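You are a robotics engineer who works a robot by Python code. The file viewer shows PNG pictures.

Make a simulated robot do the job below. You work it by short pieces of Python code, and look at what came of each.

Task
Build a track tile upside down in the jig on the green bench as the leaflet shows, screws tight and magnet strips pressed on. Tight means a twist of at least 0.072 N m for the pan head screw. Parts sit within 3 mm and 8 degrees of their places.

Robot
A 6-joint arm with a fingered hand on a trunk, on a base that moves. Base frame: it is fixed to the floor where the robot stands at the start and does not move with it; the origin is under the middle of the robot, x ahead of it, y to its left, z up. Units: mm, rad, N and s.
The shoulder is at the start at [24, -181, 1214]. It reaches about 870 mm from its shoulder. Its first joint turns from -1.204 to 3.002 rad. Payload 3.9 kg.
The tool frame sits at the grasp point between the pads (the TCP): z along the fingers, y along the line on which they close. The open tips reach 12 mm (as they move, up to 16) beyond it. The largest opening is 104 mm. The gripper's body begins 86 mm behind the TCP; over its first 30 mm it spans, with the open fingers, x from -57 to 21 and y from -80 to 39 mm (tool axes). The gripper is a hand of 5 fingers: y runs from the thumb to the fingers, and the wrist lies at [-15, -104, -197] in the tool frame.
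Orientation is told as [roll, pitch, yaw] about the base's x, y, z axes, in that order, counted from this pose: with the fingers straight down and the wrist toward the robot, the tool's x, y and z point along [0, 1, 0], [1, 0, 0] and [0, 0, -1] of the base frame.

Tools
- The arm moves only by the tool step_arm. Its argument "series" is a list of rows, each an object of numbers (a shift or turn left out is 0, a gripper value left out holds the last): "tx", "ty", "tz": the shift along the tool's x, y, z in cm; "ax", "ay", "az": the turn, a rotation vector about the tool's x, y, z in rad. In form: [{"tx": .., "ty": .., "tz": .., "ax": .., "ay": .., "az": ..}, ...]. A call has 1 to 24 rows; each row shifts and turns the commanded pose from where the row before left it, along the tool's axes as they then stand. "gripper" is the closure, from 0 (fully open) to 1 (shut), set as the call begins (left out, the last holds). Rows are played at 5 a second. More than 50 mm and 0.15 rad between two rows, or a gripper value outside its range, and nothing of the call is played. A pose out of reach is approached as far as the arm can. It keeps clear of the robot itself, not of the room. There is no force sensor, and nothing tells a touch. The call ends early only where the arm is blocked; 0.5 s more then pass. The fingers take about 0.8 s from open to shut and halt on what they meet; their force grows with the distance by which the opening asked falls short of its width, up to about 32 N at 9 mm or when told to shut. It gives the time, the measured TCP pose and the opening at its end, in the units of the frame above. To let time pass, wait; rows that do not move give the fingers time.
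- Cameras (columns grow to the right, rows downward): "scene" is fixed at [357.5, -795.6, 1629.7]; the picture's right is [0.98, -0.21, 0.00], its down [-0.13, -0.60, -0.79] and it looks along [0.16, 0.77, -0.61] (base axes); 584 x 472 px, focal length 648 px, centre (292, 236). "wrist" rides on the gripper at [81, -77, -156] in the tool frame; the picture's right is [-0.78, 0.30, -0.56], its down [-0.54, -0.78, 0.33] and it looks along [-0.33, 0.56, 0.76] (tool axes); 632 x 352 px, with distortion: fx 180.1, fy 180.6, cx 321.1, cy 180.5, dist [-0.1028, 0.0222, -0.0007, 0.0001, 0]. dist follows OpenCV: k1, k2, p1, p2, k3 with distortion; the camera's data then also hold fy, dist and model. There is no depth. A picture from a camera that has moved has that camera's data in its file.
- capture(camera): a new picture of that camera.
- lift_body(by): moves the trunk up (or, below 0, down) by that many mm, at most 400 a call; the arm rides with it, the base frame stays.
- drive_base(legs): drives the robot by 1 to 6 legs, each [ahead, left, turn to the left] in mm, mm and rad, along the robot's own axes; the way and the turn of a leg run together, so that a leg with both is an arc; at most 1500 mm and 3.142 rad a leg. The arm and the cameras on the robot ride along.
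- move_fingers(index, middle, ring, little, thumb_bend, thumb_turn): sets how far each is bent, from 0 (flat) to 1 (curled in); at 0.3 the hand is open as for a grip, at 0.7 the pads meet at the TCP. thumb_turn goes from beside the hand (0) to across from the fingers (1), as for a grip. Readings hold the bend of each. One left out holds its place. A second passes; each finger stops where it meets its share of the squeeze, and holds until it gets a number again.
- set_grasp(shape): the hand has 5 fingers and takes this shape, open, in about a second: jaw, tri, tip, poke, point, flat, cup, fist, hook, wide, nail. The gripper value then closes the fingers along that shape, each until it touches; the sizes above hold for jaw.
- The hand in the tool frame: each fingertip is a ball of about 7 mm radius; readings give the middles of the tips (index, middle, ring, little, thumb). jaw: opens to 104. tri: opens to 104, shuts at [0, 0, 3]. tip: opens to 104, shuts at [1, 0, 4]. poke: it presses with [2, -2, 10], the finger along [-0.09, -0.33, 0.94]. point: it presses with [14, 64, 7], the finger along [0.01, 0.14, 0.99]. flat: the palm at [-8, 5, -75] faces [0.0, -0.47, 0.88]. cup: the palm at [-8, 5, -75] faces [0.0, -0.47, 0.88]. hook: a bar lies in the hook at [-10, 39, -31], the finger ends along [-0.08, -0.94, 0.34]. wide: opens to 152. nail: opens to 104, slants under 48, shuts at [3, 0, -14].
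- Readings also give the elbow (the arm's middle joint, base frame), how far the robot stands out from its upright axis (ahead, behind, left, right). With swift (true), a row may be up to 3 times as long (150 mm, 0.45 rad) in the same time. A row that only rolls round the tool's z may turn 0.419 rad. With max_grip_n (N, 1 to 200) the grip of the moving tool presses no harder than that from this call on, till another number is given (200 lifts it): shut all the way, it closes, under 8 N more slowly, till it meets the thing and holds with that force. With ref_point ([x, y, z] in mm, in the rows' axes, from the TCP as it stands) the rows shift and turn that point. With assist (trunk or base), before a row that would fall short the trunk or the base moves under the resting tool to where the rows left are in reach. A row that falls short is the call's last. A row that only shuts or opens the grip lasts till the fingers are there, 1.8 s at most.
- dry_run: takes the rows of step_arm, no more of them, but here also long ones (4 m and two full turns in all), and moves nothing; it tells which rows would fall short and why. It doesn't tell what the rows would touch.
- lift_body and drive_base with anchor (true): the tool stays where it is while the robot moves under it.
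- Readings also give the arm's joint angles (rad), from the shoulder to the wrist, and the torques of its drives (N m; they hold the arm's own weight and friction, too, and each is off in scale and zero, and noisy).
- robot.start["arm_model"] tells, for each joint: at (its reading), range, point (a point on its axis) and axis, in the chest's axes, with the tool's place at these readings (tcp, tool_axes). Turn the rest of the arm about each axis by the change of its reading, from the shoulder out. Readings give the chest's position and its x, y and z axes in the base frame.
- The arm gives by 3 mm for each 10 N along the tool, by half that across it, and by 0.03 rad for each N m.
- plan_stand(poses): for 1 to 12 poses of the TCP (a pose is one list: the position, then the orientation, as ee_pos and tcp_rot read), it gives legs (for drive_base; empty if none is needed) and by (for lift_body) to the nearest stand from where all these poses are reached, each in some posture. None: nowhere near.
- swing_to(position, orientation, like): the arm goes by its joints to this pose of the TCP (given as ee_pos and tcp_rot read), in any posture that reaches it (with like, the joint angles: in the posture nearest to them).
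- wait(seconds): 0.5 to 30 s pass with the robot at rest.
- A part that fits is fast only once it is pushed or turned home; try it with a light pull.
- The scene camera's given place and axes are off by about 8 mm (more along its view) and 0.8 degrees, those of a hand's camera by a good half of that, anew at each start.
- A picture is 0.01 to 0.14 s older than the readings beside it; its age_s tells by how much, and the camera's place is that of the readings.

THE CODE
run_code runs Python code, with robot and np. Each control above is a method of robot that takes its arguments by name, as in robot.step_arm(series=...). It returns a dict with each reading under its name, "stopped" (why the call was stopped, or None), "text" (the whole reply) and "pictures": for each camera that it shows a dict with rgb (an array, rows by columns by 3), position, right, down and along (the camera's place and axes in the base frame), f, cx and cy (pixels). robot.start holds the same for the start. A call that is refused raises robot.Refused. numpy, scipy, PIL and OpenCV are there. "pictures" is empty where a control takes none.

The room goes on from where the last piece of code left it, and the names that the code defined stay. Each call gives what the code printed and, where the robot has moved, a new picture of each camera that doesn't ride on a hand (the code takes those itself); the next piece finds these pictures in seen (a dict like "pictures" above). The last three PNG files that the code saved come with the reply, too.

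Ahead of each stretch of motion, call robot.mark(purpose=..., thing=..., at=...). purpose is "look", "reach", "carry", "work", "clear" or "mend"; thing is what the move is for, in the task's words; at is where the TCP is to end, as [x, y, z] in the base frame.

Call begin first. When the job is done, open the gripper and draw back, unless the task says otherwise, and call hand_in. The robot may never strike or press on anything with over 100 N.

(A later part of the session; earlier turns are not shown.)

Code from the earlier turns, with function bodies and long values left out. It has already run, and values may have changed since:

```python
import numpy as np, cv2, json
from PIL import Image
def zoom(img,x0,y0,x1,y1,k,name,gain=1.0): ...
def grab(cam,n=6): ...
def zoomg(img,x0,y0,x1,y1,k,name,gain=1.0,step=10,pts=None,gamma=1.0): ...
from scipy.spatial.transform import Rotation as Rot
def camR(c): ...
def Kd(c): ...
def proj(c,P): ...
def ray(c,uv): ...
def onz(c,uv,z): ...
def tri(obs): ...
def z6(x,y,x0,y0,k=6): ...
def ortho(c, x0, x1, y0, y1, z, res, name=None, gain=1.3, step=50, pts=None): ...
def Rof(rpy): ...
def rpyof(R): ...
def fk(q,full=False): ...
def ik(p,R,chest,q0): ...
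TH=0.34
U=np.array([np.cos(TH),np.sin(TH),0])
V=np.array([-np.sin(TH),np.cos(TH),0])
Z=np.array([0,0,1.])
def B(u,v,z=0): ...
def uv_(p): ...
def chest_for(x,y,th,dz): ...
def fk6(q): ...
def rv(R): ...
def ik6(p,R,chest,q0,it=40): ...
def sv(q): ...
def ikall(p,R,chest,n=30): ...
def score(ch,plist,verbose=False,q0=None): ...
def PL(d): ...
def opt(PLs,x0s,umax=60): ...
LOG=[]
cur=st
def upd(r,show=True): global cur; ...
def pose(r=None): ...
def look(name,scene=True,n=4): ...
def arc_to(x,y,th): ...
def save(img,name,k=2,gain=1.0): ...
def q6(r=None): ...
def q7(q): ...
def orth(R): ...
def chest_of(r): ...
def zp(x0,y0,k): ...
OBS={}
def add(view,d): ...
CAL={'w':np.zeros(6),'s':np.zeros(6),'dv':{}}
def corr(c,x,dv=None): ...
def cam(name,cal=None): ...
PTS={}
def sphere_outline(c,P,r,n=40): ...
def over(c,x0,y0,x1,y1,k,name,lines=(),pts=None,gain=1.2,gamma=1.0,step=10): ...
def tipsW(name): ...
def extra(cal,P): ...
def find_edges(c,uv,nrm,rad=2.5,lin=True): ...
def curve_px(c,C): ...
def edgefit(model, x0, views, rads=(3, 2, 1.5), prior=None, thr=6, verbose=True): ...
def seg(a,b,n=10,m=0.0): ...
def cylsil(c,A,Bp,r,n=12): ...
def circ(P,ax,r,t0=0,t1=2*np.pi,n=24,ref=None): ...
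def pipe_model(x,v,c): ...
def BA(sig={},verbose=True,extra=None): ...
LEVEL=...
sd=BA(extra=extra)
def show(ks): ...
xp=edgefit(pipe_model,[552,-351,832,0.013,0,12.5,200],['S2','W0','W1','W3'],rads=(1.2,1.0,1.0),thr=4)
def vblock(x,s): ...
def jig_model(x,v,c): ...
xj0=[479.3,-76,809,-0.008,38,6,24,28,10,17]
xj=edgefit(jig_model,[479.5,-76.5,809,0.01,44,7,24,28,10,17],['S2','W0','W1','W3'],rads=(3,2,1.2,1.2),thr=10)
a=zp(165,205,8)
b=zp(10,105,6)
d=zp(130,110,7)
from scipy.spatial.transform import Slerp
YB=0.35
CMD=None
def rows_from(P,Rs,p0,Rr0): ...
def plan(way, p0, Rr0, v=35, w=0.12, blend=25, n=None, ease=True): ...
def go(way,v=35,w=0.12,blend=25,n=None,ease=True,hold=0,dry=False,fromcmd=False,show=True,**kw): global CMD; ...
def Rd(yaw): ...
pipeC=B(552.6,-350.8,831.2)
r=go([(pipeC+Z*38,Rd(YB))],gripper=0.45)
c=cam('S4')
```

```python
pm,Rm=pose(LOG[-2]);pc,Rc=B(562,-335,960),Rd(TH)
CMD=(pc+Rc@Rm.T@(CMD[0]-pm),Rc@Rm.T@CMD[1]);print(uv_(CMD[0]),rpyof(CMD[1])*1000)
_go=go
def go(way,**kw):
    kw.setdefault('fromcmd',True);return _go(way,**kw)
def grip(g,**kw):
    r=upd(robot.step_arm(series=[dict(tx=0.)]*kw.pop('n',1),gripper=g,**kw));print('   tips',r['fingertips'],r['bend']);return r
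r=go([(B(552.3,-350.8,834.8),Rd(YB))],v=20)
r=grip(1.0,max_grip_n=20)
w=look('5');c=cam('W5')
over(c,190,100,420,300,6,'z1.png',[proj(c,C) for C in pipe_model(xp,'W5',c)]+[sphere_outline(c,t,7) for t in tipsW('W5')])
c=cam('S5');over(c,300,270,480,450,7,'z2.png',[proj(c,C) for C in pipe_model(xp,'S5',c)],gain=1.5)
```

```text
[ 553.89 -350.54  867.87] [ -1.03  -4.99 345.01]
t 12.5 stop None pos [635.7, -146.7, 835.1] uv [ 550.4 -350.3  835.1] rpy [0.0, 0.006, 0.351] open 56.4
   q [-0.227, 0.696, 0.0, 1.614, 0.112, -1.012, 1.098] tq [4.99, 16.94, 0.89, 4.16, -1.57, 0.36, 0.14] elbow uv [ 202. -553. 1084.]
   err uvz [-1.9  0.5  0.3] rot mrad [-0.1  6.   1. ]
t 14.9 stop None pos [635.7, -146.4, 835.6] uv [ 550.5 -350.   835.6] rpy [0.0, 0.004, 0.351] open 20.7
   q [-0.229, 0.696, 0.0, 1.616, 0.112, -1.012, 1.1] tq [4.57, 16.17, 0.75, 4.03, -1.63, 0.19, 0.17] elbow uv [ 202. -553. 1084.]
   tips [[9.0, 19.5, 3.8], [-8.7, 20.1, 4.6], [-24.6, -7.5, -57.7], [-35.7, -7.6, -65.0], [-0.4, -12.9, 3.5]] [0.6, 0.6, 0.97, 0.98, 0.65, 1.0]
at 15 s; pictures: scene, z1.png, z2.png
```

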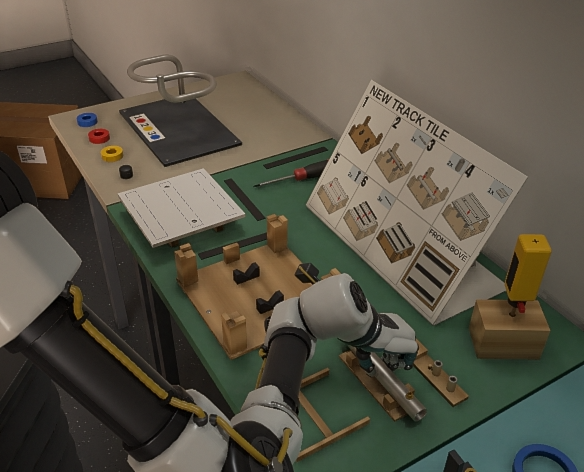

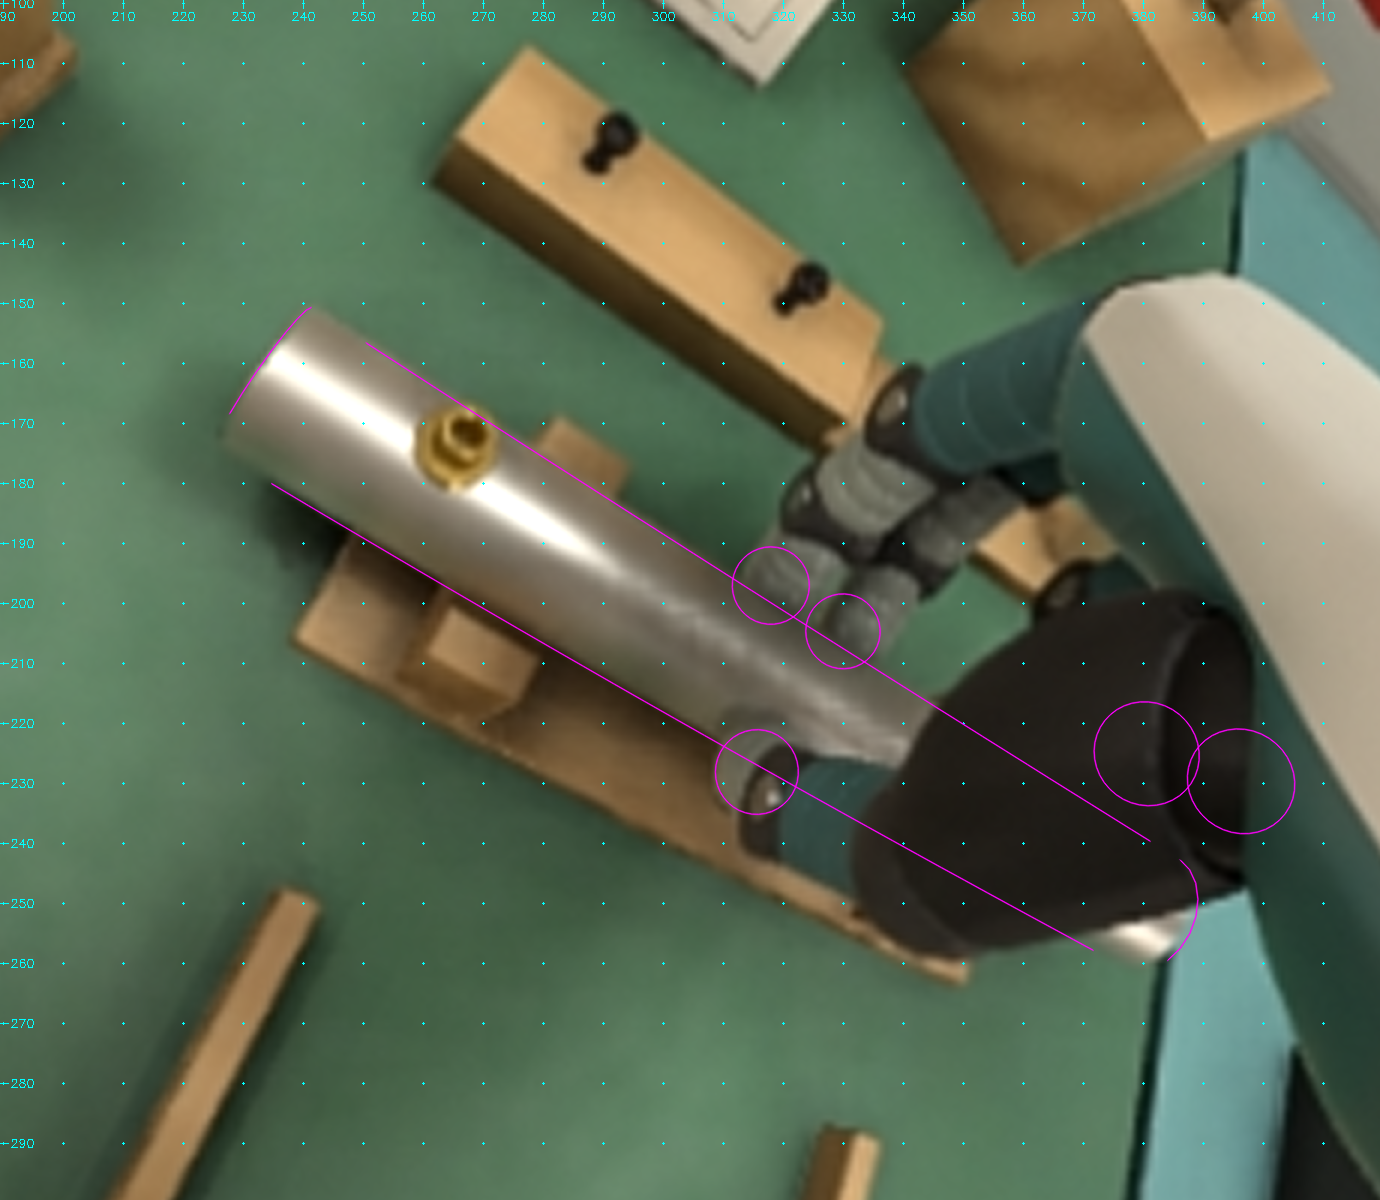

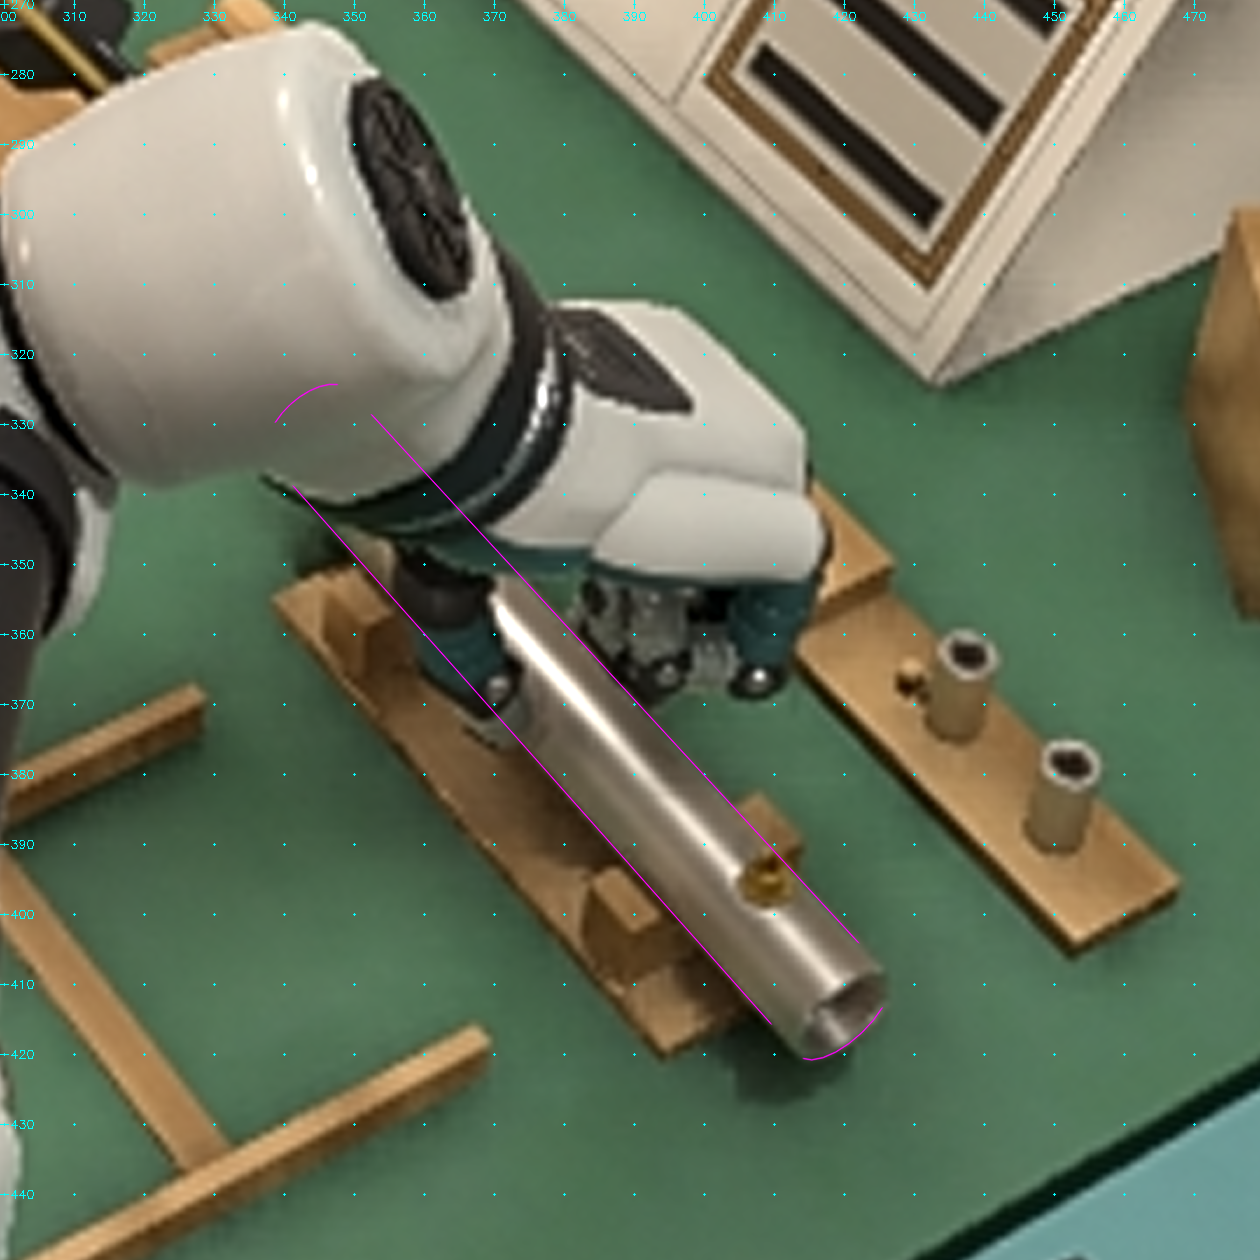

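```python
jigC=B(479.6,-76.8,835.8)
p,R=pose();offP=R.T@(pipeC-p);print(offP)
robot.mark(purpose='carry',thing='pipe',at=[float(x) for x in jigC+Z*4])
Rc=CMD[1]
r=go([(CMD[0]+Z*88,Rc),(B(479.2,-76.8,925),Rc),(B(479.2,-76.8,868),Rc)],v=38,blend=45)
print(r['fingertips'])
w=look('6');c=cam('W6')
p,R=pose();pc=uv_(p+R@offP);print(pc)
xq=[pc[0],pc[1],pc[2],0.01,0,12.5,200]
over(c,150,60,430,330,5,'z1.png',[proj(c,C) for C in pipe_model(xq,'W5',c)]+[proj(c,C) for C in jig_model(xj,'S',c)])
c=cam('S6');over(c,170,190,360,370,7,'z2.png',[proj(c,C) for C in pipe_model(xq,'S5',c)],gain=1.5)
```

```text
[-0.81  2.12  4.39]
t 18.7 stop None pos [477.3, 87.0, 867.7] uv [479.  -77.2 867.7] rpy [0.0, 0.006, 0.351] open 0.0
   q [0.314, -0.026, 0.0, 1.375, -0.52, -1.269, 0.901] tq [12.23, 1.91, 1.05, 5.93, -1.67, 0.33, 0.11] elbow uv [ 139. -286. 1032.]
   err uvz [-0.2 -0.4 -0.3] rot mrad [-0.1  6.   1. ]
[[10.5, 4.6, 4.7], [-11.2, -0.3, 2.0], [-24.8, -4.3, -65.7], [-37.2, -5.0, -70.8], [-0.9, 1.3, 1.1]]
[481.09 -77.94 863.3 ]
at 19 s; pictures: scene, z1.png, z2.png
```

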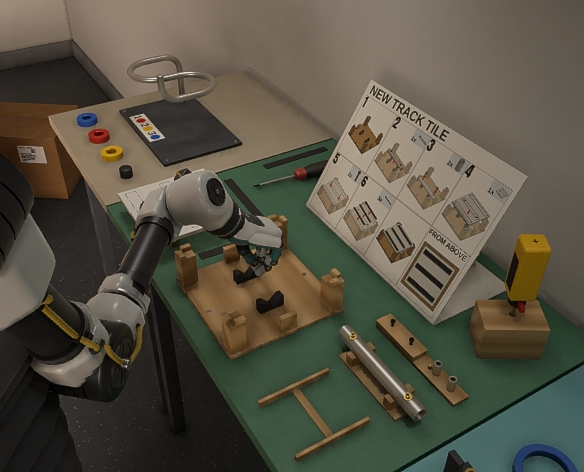

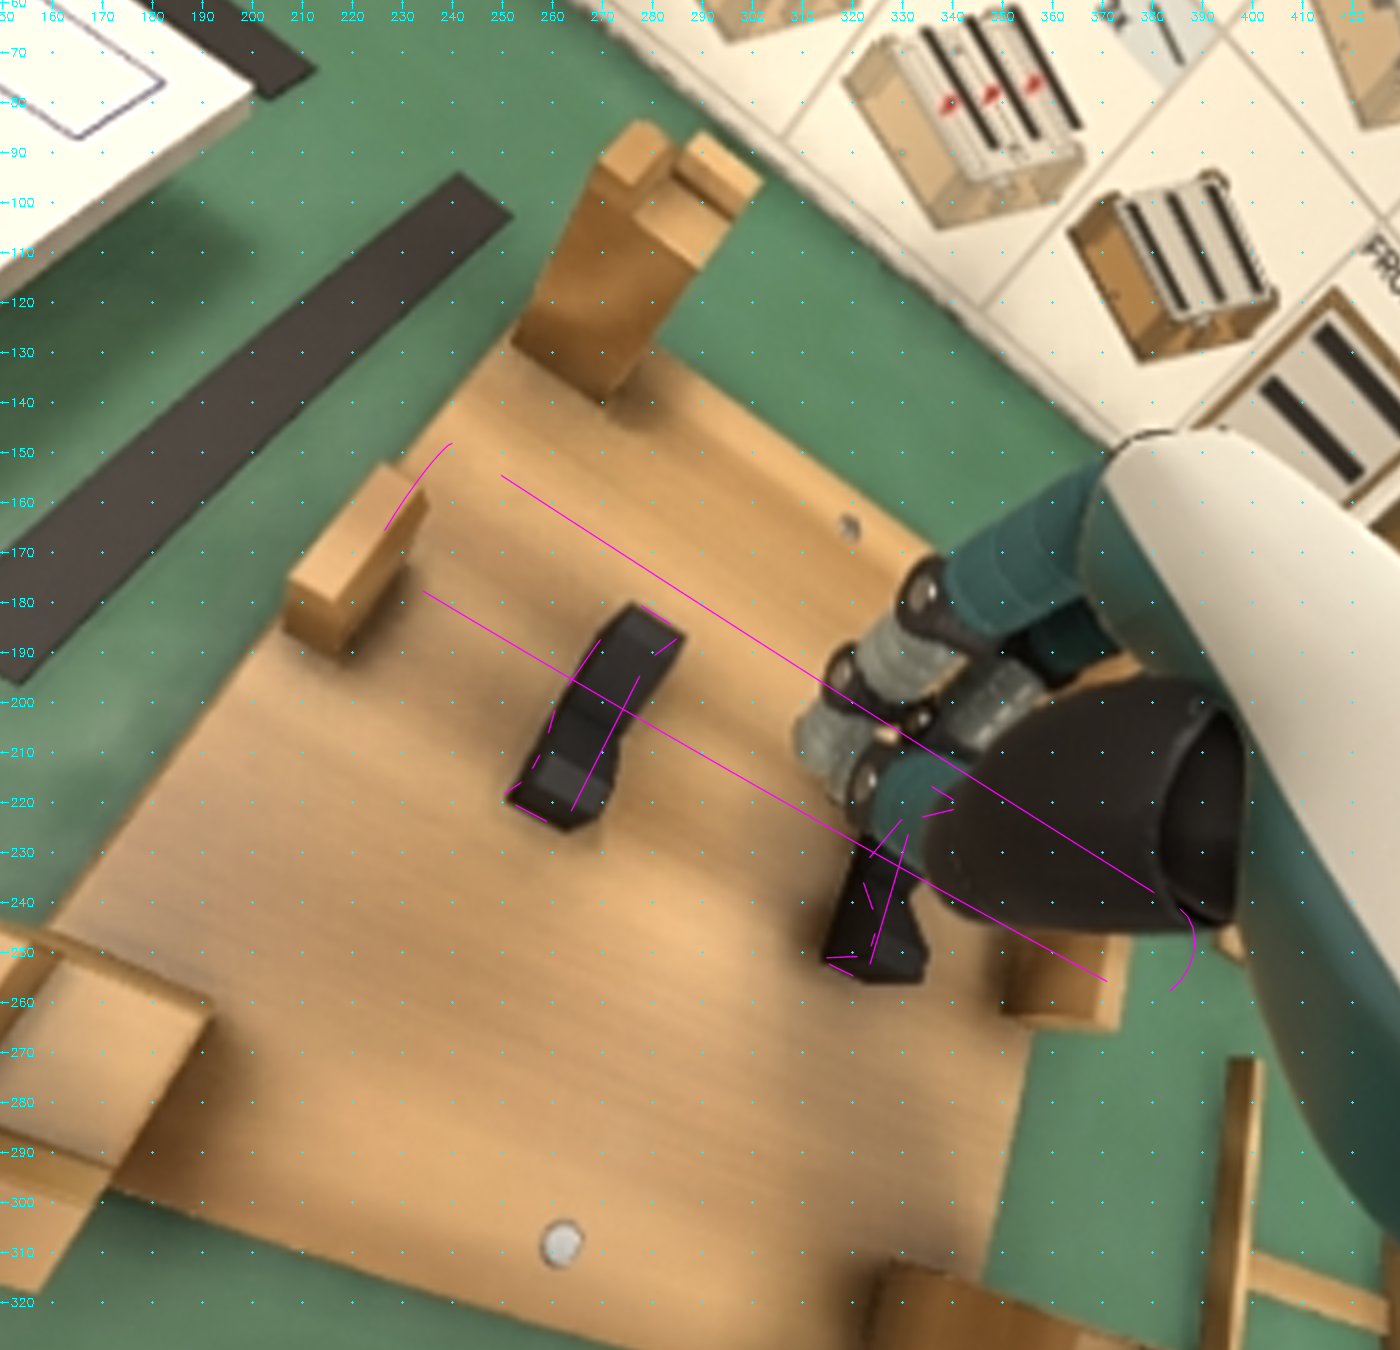

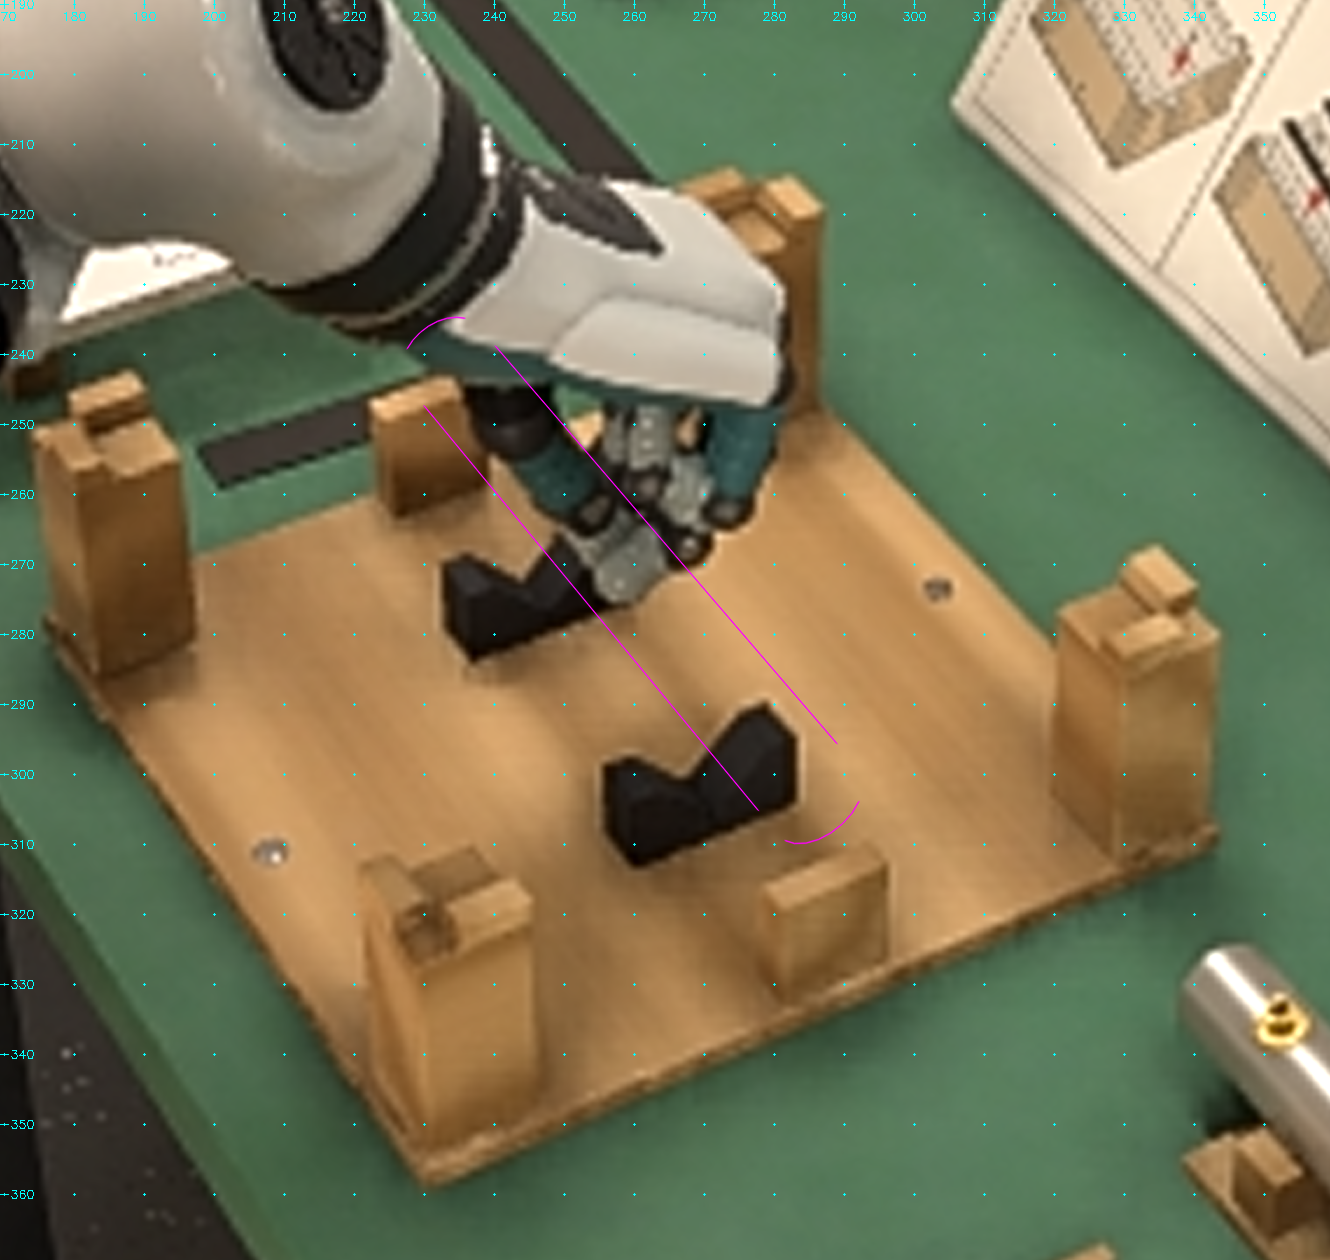

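```python
c=cam('S5');a=over(c,345,335,425,395,12,None,[proj(c,C) for C in pipe_model(xp,'S5',c)]+[sphere_outline(c,t,7) for t in tipsW('W5')[[0,1,4]]],gain=1.7)
b=over(c,345,335,425,395,12,None,gain=1.7);Image.fromarray(np.concatenate([a,b],0)).save('z1.png')
c=cam('W5');a=over(c,290,170,350,250,12,None,[proj(c,C) for C in pipe_model(xp,'W5',c)]+[sphere_outline(c,t,7) for t in tipsW('W5')[[0,1,4]]],gain=1.5)
b=over(c,290,170,350,250,12,None,gain=1.5);Image.fromarray(np.concatenate([a,b],1)).save('z2.png')
a=over(cam('S2'),330,315,435,430,7,None,gain=1.4);b=over(cam('S6'),330,315,435,430,7,None,gain=1.4);Image.fromarray(np.concatenate([a,b],1)).save('z3.png')
```

```text
at 19 s; pictures: z1.png, z2.png, z3.png
```

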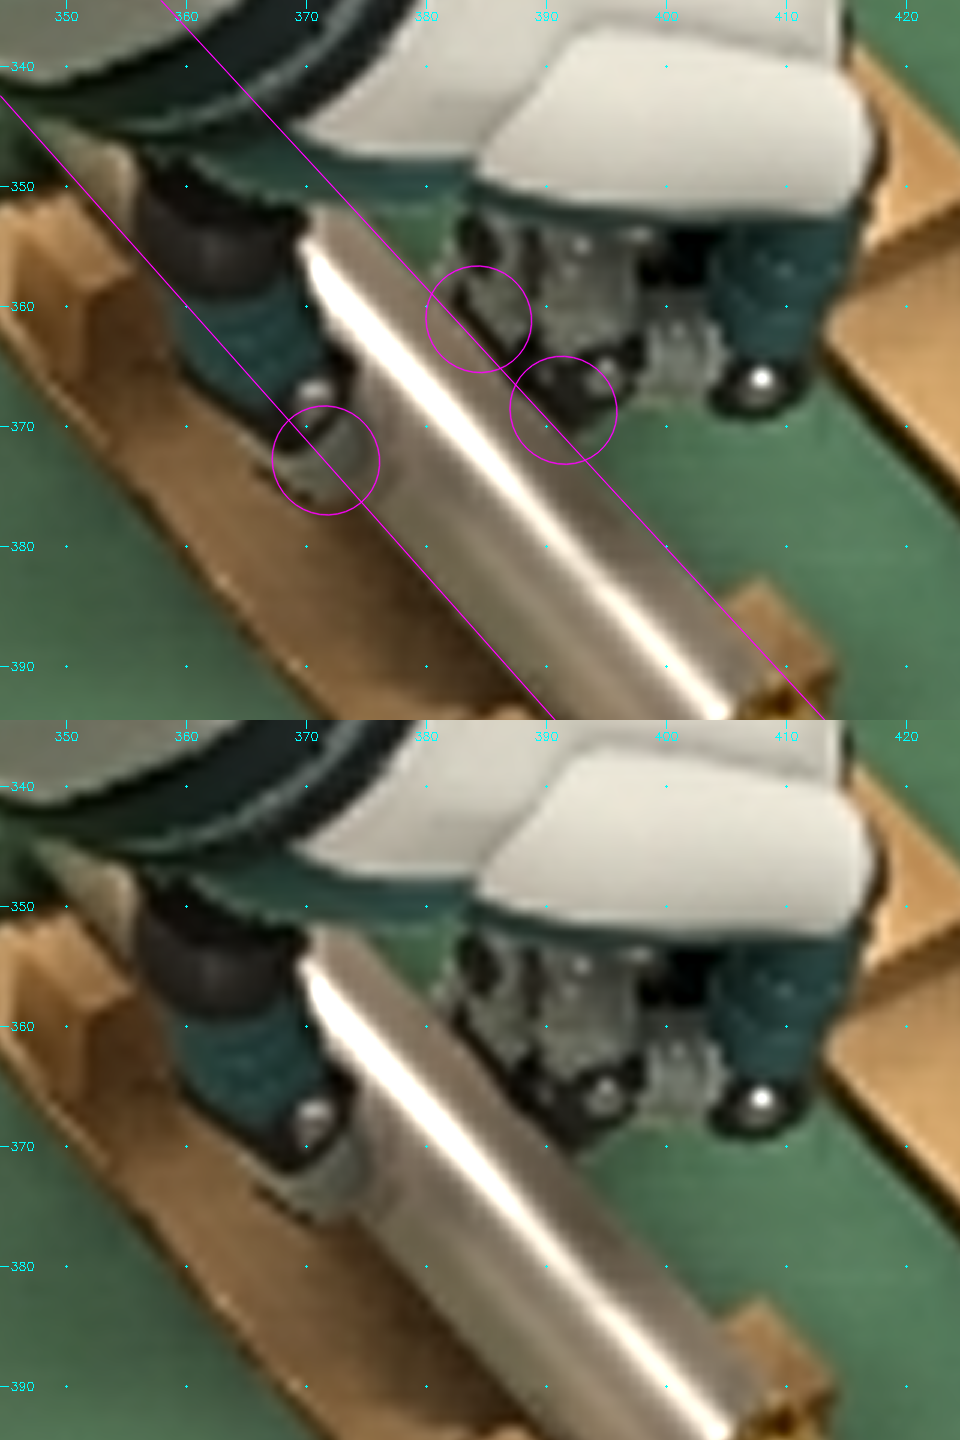

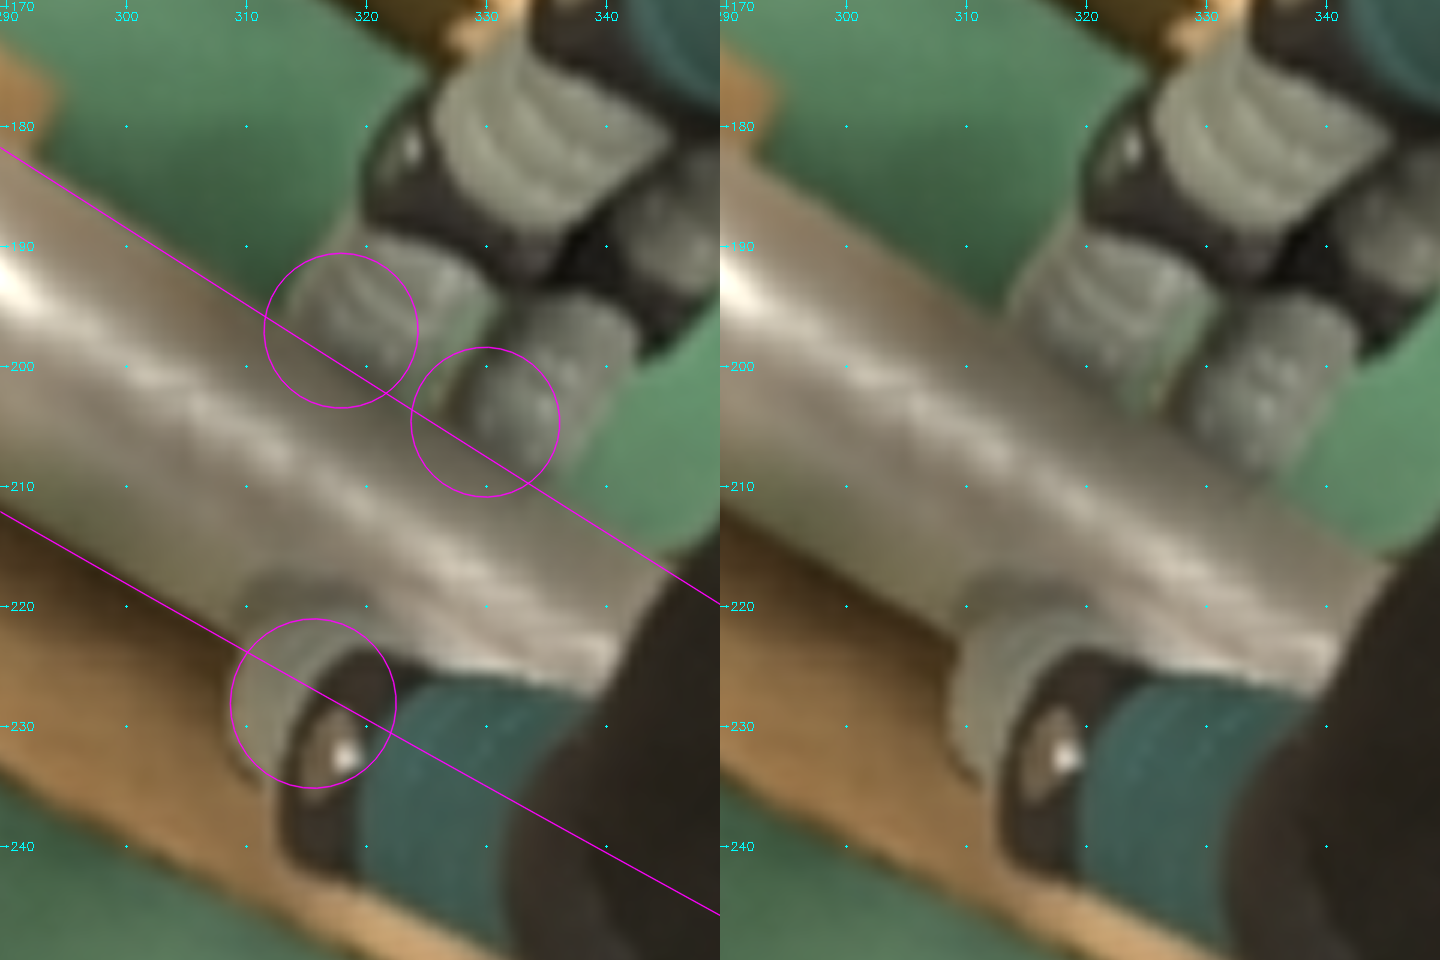

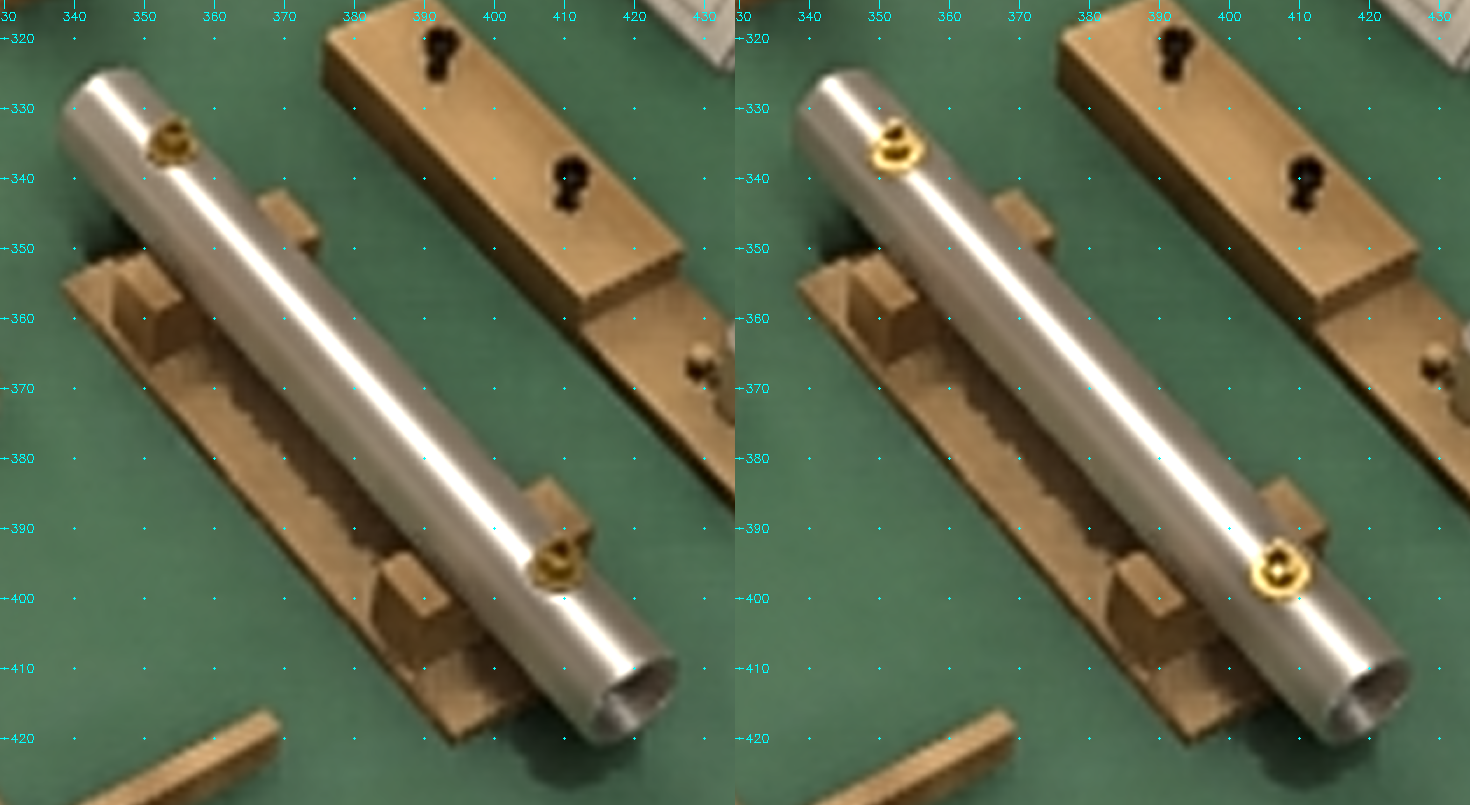

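```python
a=zp(150,100,5);add('W4',{'scrL':a(654,184),'scrR':a(804,291),'rkFL':a(531,190),'rkBL':a(589,114),'rkBR':a(869,317),'nutL':a(523,438),'spR':a(1064,466),'hole':a(1141,57),'blkFL':a(1125,170),'blkFR':a(1237,118)})
a=zp(190,100,6);add('W5',{'scrL':a(618,132),'scrR':a(809,281),'rkFL':a(457,133),'rkBL':a(528,45),'rkBR':a(885,320),'nutL':a(456,447),'blkFL':a(1210,138),'blkFR':a(1332,88)})
a=zp(150,60,5);add('W6',{'jsF':a(562,1244),'jsB':a(849,527),'plBR':a(254,87),'postFL_in':a(215,1016),'stopL_fr':a(326,599)})
add('S',{'postFL_in':zp(165,205,8)(247,398)});add('W1',{'postFL_in':zp(130,110,7)(243,169)})
TIPOBS=[('W3',0,(328.8,169.7),1.5),('W3',1,(340.2,177.6),1.5),('W3',4,(300,275.3),2),('S0',4,(167.6,437.2),1.6),('S0',2,(343.3,443),1.6),('S5',4,(371.7,372.4),0.7),('W5',4,(315.8,227.5),1.3),('S4',4,(362.8,363.2),0.7)]
def extra(cal,P):
    r=[]
    for v,i,uv,s in TIPOBS:
        T=tipsW('W'+v[1:])[i];r.append((proj(cam(v,cal),T)[0]-uv)/s)
    return np.concatenate(r)
sd=BA(extra=extra);show(['jsF','jsB','nutL','nutR','spL','spR','scrL','scrR','postFL_in'])
print(extra(CAL,0))
def refit():
    global xj
    xj=edgefit(jig_model,xj,['S2','W0','W1','W3'],rads=(1.5,1.2),thr=10,verbose=False);print('jig',xj.round(3).tolist())
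refit()
xp=edgefit(pipe_model,xp,['S2','W0','W1','W3'],rads=(1.0,1.0),thr=4,verbose=False);print(xp.round(3).tolist())
def nut_lines(c,xq,roll,s,hs=(13.9,18.0),rs=(6,3.6)):
    u,vv,z,yaw,pit=xq[:5];C=B(u,vv,z);d=V*np.cos(yaw)-U*np.sin(yaw)+Z*pit;e=np.cross(d,Z);up=np.cross(e,d)*np.cos(roll)+e*np.sin(roll)
    return [proj(c,circ(C+s*71*d+up*h,up,r)) for h,r in zip(hs,rs)]
ims=[]
for v,roll in(('S2',0),('S6',-0.22)):
    c=cam(v);row=[]
    for s in (1,-1):
        L=nut_lines(c,xp,roll,s);m=L[0].mean(0).round().astype(int);row.append(over(c,m[0]-10,m[1]-10,m[0]+10,m[1]+10,24,None,L,step=5))
    ims.append(np.concatenate(row,0))
c=cam('W5');L=nut_lines(c,xp,0,1);m=L[0].mean(0).round().astype(int)
ims.append(np.concatenate([over(c,m[0]-10,m[1]-10,m[0]+10,m[1]+10,24,None,L,step=5),over(c,m[0]-10,m[1]-10,m[0]+10,m[1]+10,24,None,step=5)],0))
Image.fromarray(np.concatenate(ims,1)).save('z1.png')
```

```text
w [-1.18 -1.63  4.08] [-4.4   1.9   1.46] sd [0.74 0.56 0.87] [1.31 1.04 1.21]
s [ 2.27 -6.74 10.92] [ -5.33  -3.49 -21.19] sd [1.09 1.23 1.3 ] [1.2  1.13 1.46]
S 33 rms 0.18 [] 
W0 21 rms 0.17 [] [-0.01 -0.05  0.23  0.94 -0.31 -0.41]
W1 26 rms 0.18 [] [-0.15 -0.15 -0.45 -1.5  -0.63 -0.13]
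W2 20 rms 0.24 [] [ 0.1   0.28 -0.17  0.51 -0.66  0.79]
W3 16 rms 0.14 [] [ 0.07 -0.45  0.23 -0.19 -0.14 -0.33]
W4 10 rms 0.13 [] [ 0.25  0.53 -0.05  0.17  0.52  0.59]
W5 8 rms 0.14 [] [-0.25 -0.7  -0.15 -0.2  -0.06 -0.77]
W6 4 rms 0.09 [] [-0.09  0.57  0.31  0.68 -0.2   0.05]
jsF [384.1  52.5 810.1] [379.6 -78.6 810.1] [0.57 0.59 1.03]
jsB [571.7 121.7 810. ] [579.5 -75.9 810. ] [0.59 0.64 1.03]
nutL [613.4 -80.1 844.8] [ 551.6 -280.   844.8] [0.55 0.54 1.  ]
nutR [ 662.4 -213.3  844.8] [ 553.4 -422.   844.8] [0.61 0.63 1.01]
spL [ 732.6 -152.9  834.8] [ 639.7 -388.5  834.8] [0.62 0.63 0.98]
spR [ 743.8 -187.   834.8] [ 638.9 -424.4  834.8] [0.63 0.62 0.97]
scrL [692.1 -46.7 830.8] [ 636.9 -274.9  830.8] [0.62 0.59 1.  ]
scrR [709.2 -93.4 830.7] [ 637.4 -324.5  830.7] [0.62 0.58 0.99]
postFL_in [373.3 135.5 875.6] [397.1   3.2 875.6] [0.63 0.62 1.19]
[-0.02 -0.29 -0.35 -0.39 -0.02 -0.17  0.27  0.29 -1.51 -0.37 -0.3   0.31  0.    0.07  0.93  0.09]
jig [479.576, -77.564, 810.998, 0.01, 44.854, 7.986, 23.818, 23.355, 6.978, 15.814]
[552.681, -351.03, 830.99, 0.008, -0.008, 12.683, 198.509]
at 19 s; pictures: z1.png
```

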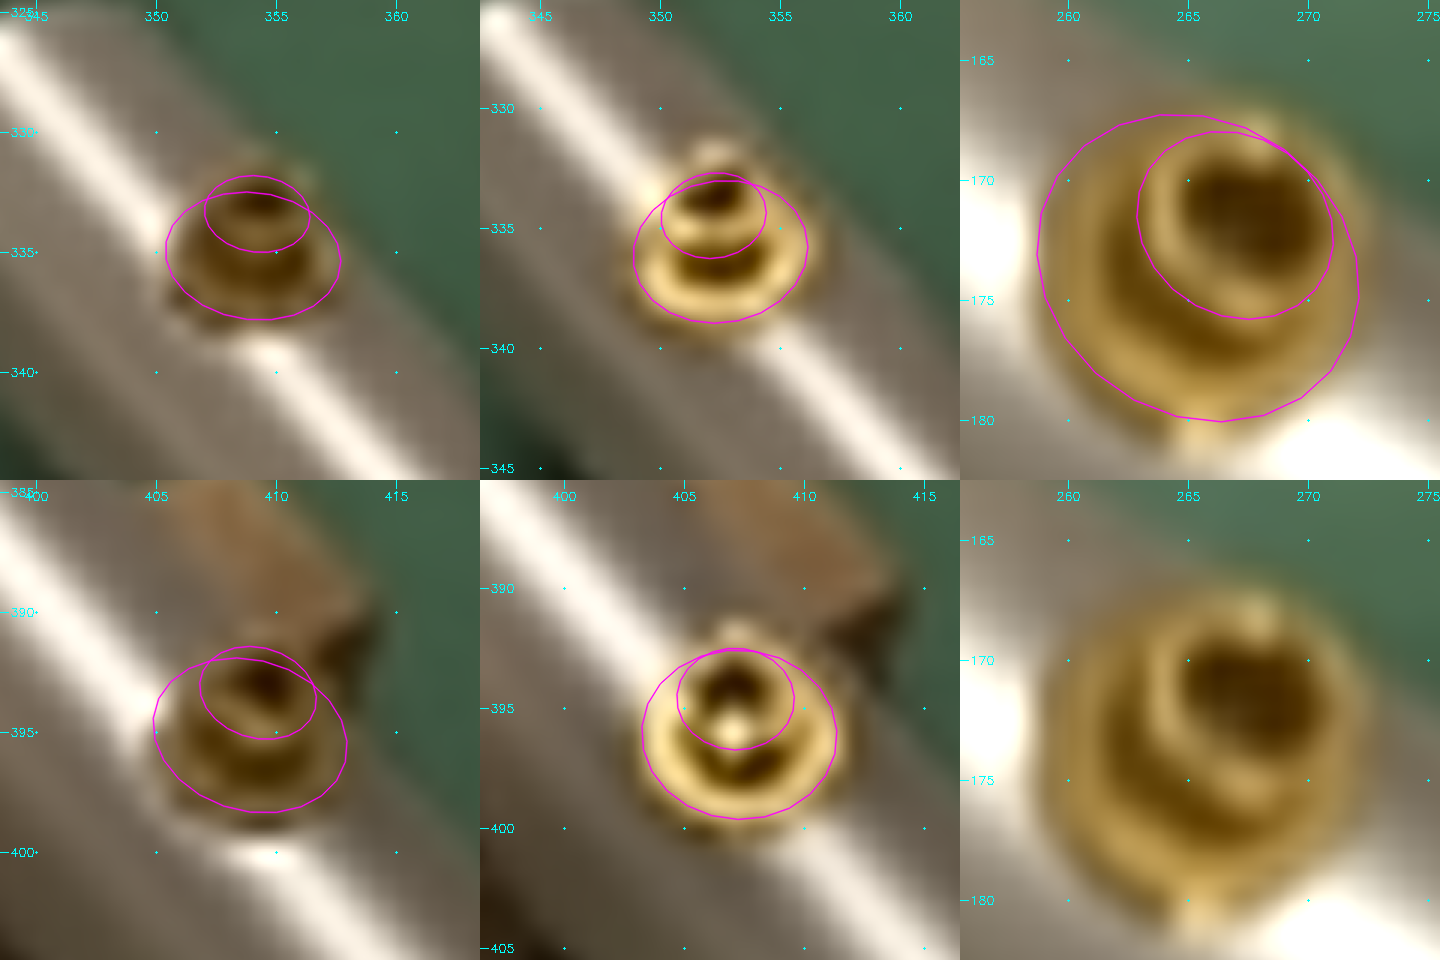

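```python
P,r_=tri([(cam('S2'),zp(250,300,7)(622,388)),(cam('W4'),zp(150,100,5)(410,571)),(cam('W5'),zp(190,100,6)(293,638))]);print('rest corner',uv_(P),r_)
Vb=np.array([-np.sin(YB),np.cos(YB),0]);Ub=np.cross(Vb,Z)
def RV(a): return Rot.from_rotvec(Vb*a).as_matrix()
def RU(a): return Rot.from_rotvec(Ub*a).as_matrix()
pipeC=B(552.7,-351,831)
Rg=RV(-0.11)@Rd(YB);pg=pipeC+Rg@np.array([0,0,2.5])+B(1.2,0,0)
robot.mark(purpose='mend',thing='pipe',at=[float(x) for x in pg])
r=go([(B(479.2,-76.8,915),CMD[1]),(pg-Rg[:,2]*85,Rg),(pg,Rg)],v=38,blend=45,gripper=0.55)
print(r['fingertips'])
w=look('7');c=cam('W7')
L=nut_lines(c,xp,-0.22,1,hs=(14.2,19.3),rs=(6,3.7))
over(c,210,120,400,270,7,'z1.png',[proj(c,C) for C in pipe_model(xp,'W5',c)]+[sphere_outline(c,t,7) for t in tipsW('W7')[[0,1,4]]]+L)
```

```text
rest corner [ 526.38 -276.63  807.28] [array([ 0.2 , -0.05]), array([-0.16,  0.34]), array([-0.13, -0.16])]
t 21.8 stop None pos [642.3, -147.9, 830.2] uv [ 556.2 -353.6  830.2] rpy [-0.001, -0.105, 0.351] open 47.1
   q [-0.258, 0.653, 0.0, 1.581, -0.065, -0.909, 1.189] tq [4.5, 15.55, 0.92, 4.33, -1.81, 0.2, 0.16] elbow uv [ 188. -551. 1077.]
   err uvz [ 2.  -2.6  1.7] rot mrad [-1.   5.   0.9]
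[[9.1, 30.3, 3.9], [-8.9, 31.1, 2.7], [-25.2, -6.7, -55.8], [-37.4, -8.0, -62.0], [0.1, -31.3, 2.6]]
at 22 s; pictures: scene, z1.png
```

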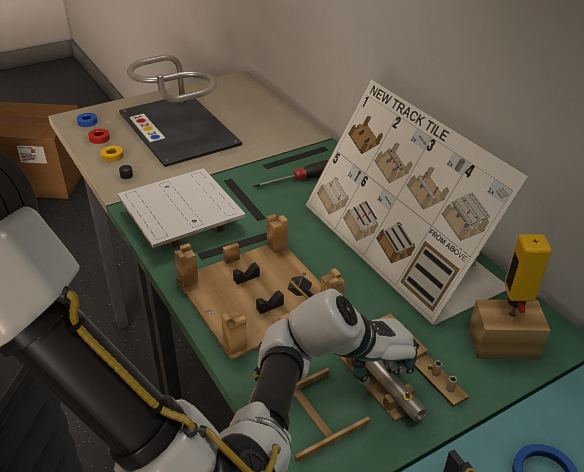

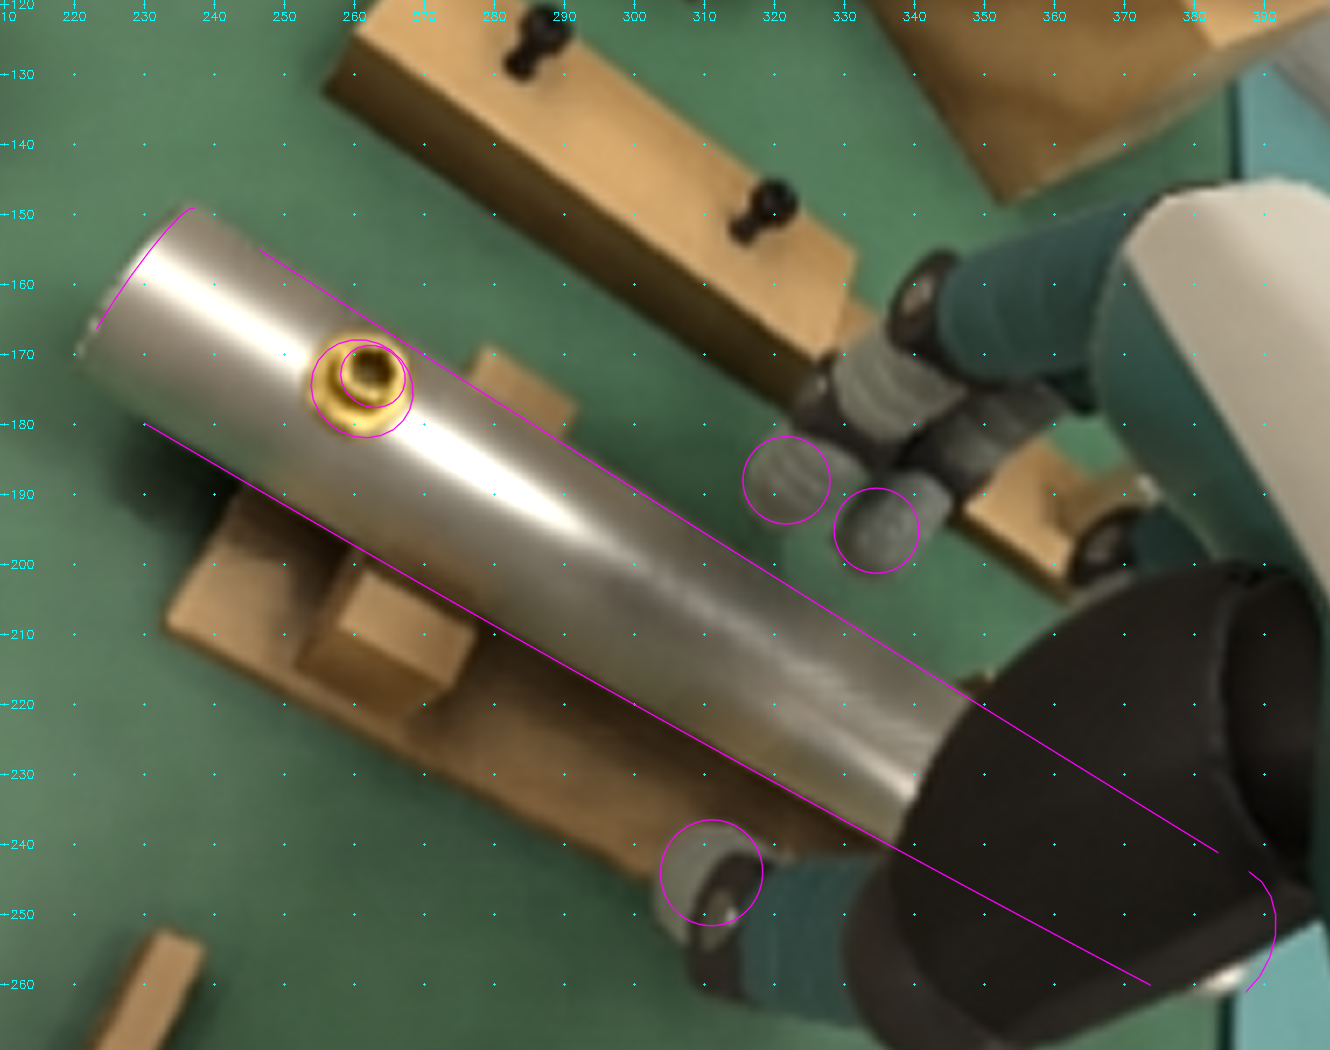

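```python
r=go([(CMD[0]+B(-1.8,1.2,-1.0),CMD[1])],n=1,hold=1)
r=grip(1.0,max_grip_n=14)
look('8')
r=go([(CMD[0]+Z*16,CMD[1])],n=3);print(r['fingertips'])
look('9')
ims=[]
for nm,dz in (('8',0),('9',16)):
    c=cam('W'+nm);xq=xp.copy();xq[2]+=dz
    ims.append(over(c,210,120,400,270,5,None,[proj(c,C) for C in pipe_model(xq,'W5',c)]+[sphere_outline(c,t,7) for t in tipsW('W'+nm)[[0,1,4]]]+nut_lines(c,xq,-0.22,1,hs=(14.2,19.3),rs=(6,3.7))))
Image.fromarray(np.concatenate(ims,0)).save('z1.png')
```

```text
t 23.0 stop None pos [638.2, -145.6, 829.1] uv [ 553.1 -350.1  829.1] rpy [-0.001, -0.106, 0.351] open 47.1
   q [-0.255, 0.642, 0.0, 1.581, -0.073, -0.911, 1.187] tq [5.3, 15.14, 1.0, 3.93, -1.78, 0.32, 0.12] elbow uv [ 186. -549. 1076.]
   err uvz [ 0.7 -0.3  1.6] rot mrad [-1.   4.   0.9]
t 25.4 stop None pos [638.7, -145.6, 827.3] uv [ 553.6 -350.3  827.3] rpy [-0.001, -0.105, 0.351] open 22.4
   q [-0.255, 0.642, 0.0, 1.58, -0.075, -0.911, 1.187] tq [5.74, 16.02, 0.81, 4.86, -2.02, 0.35, 0.17] elbow uv [ 186. -549. 1076.]
   tips [[8.0, 17.5, 4.2], [-9.0, 18.4, 3.3], [-25.5, -6.6, -61.6], [-35.9, -7.6, -66.4], [-0.2, -15.6, 1.8]] [0.61, 0.61, 0.99, 1.0, 0.62, 1.0]
t 26.4 stop None pos [638.0, -145.4, 843.7] uv [ 553.  -349.8  843.7] rpy [-0.001, -0.104, 0.349] open 22.2
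   q [-0.272, 0.679, 0.0, 1.635, -0.045, -0.953, 1.199] tq [4.9, 17.2, 0.58, 4.74, -1.99, 0.25, 0.19] elbow uv [ 192. -557. 1082.]
   err uvz [ 0.6 -0.   0.2] rot mrad [-1.1  6.  -1.1]
[[8.0, 17.5, 4.2], [-7.9, 19.3, 4.2], [-24.9, -5.3, -65.0], [-37.0, -6.0, -69.8], [-0.2, -15.6, 1.8]]
at 26 s; pictures: scene, z1.png
```

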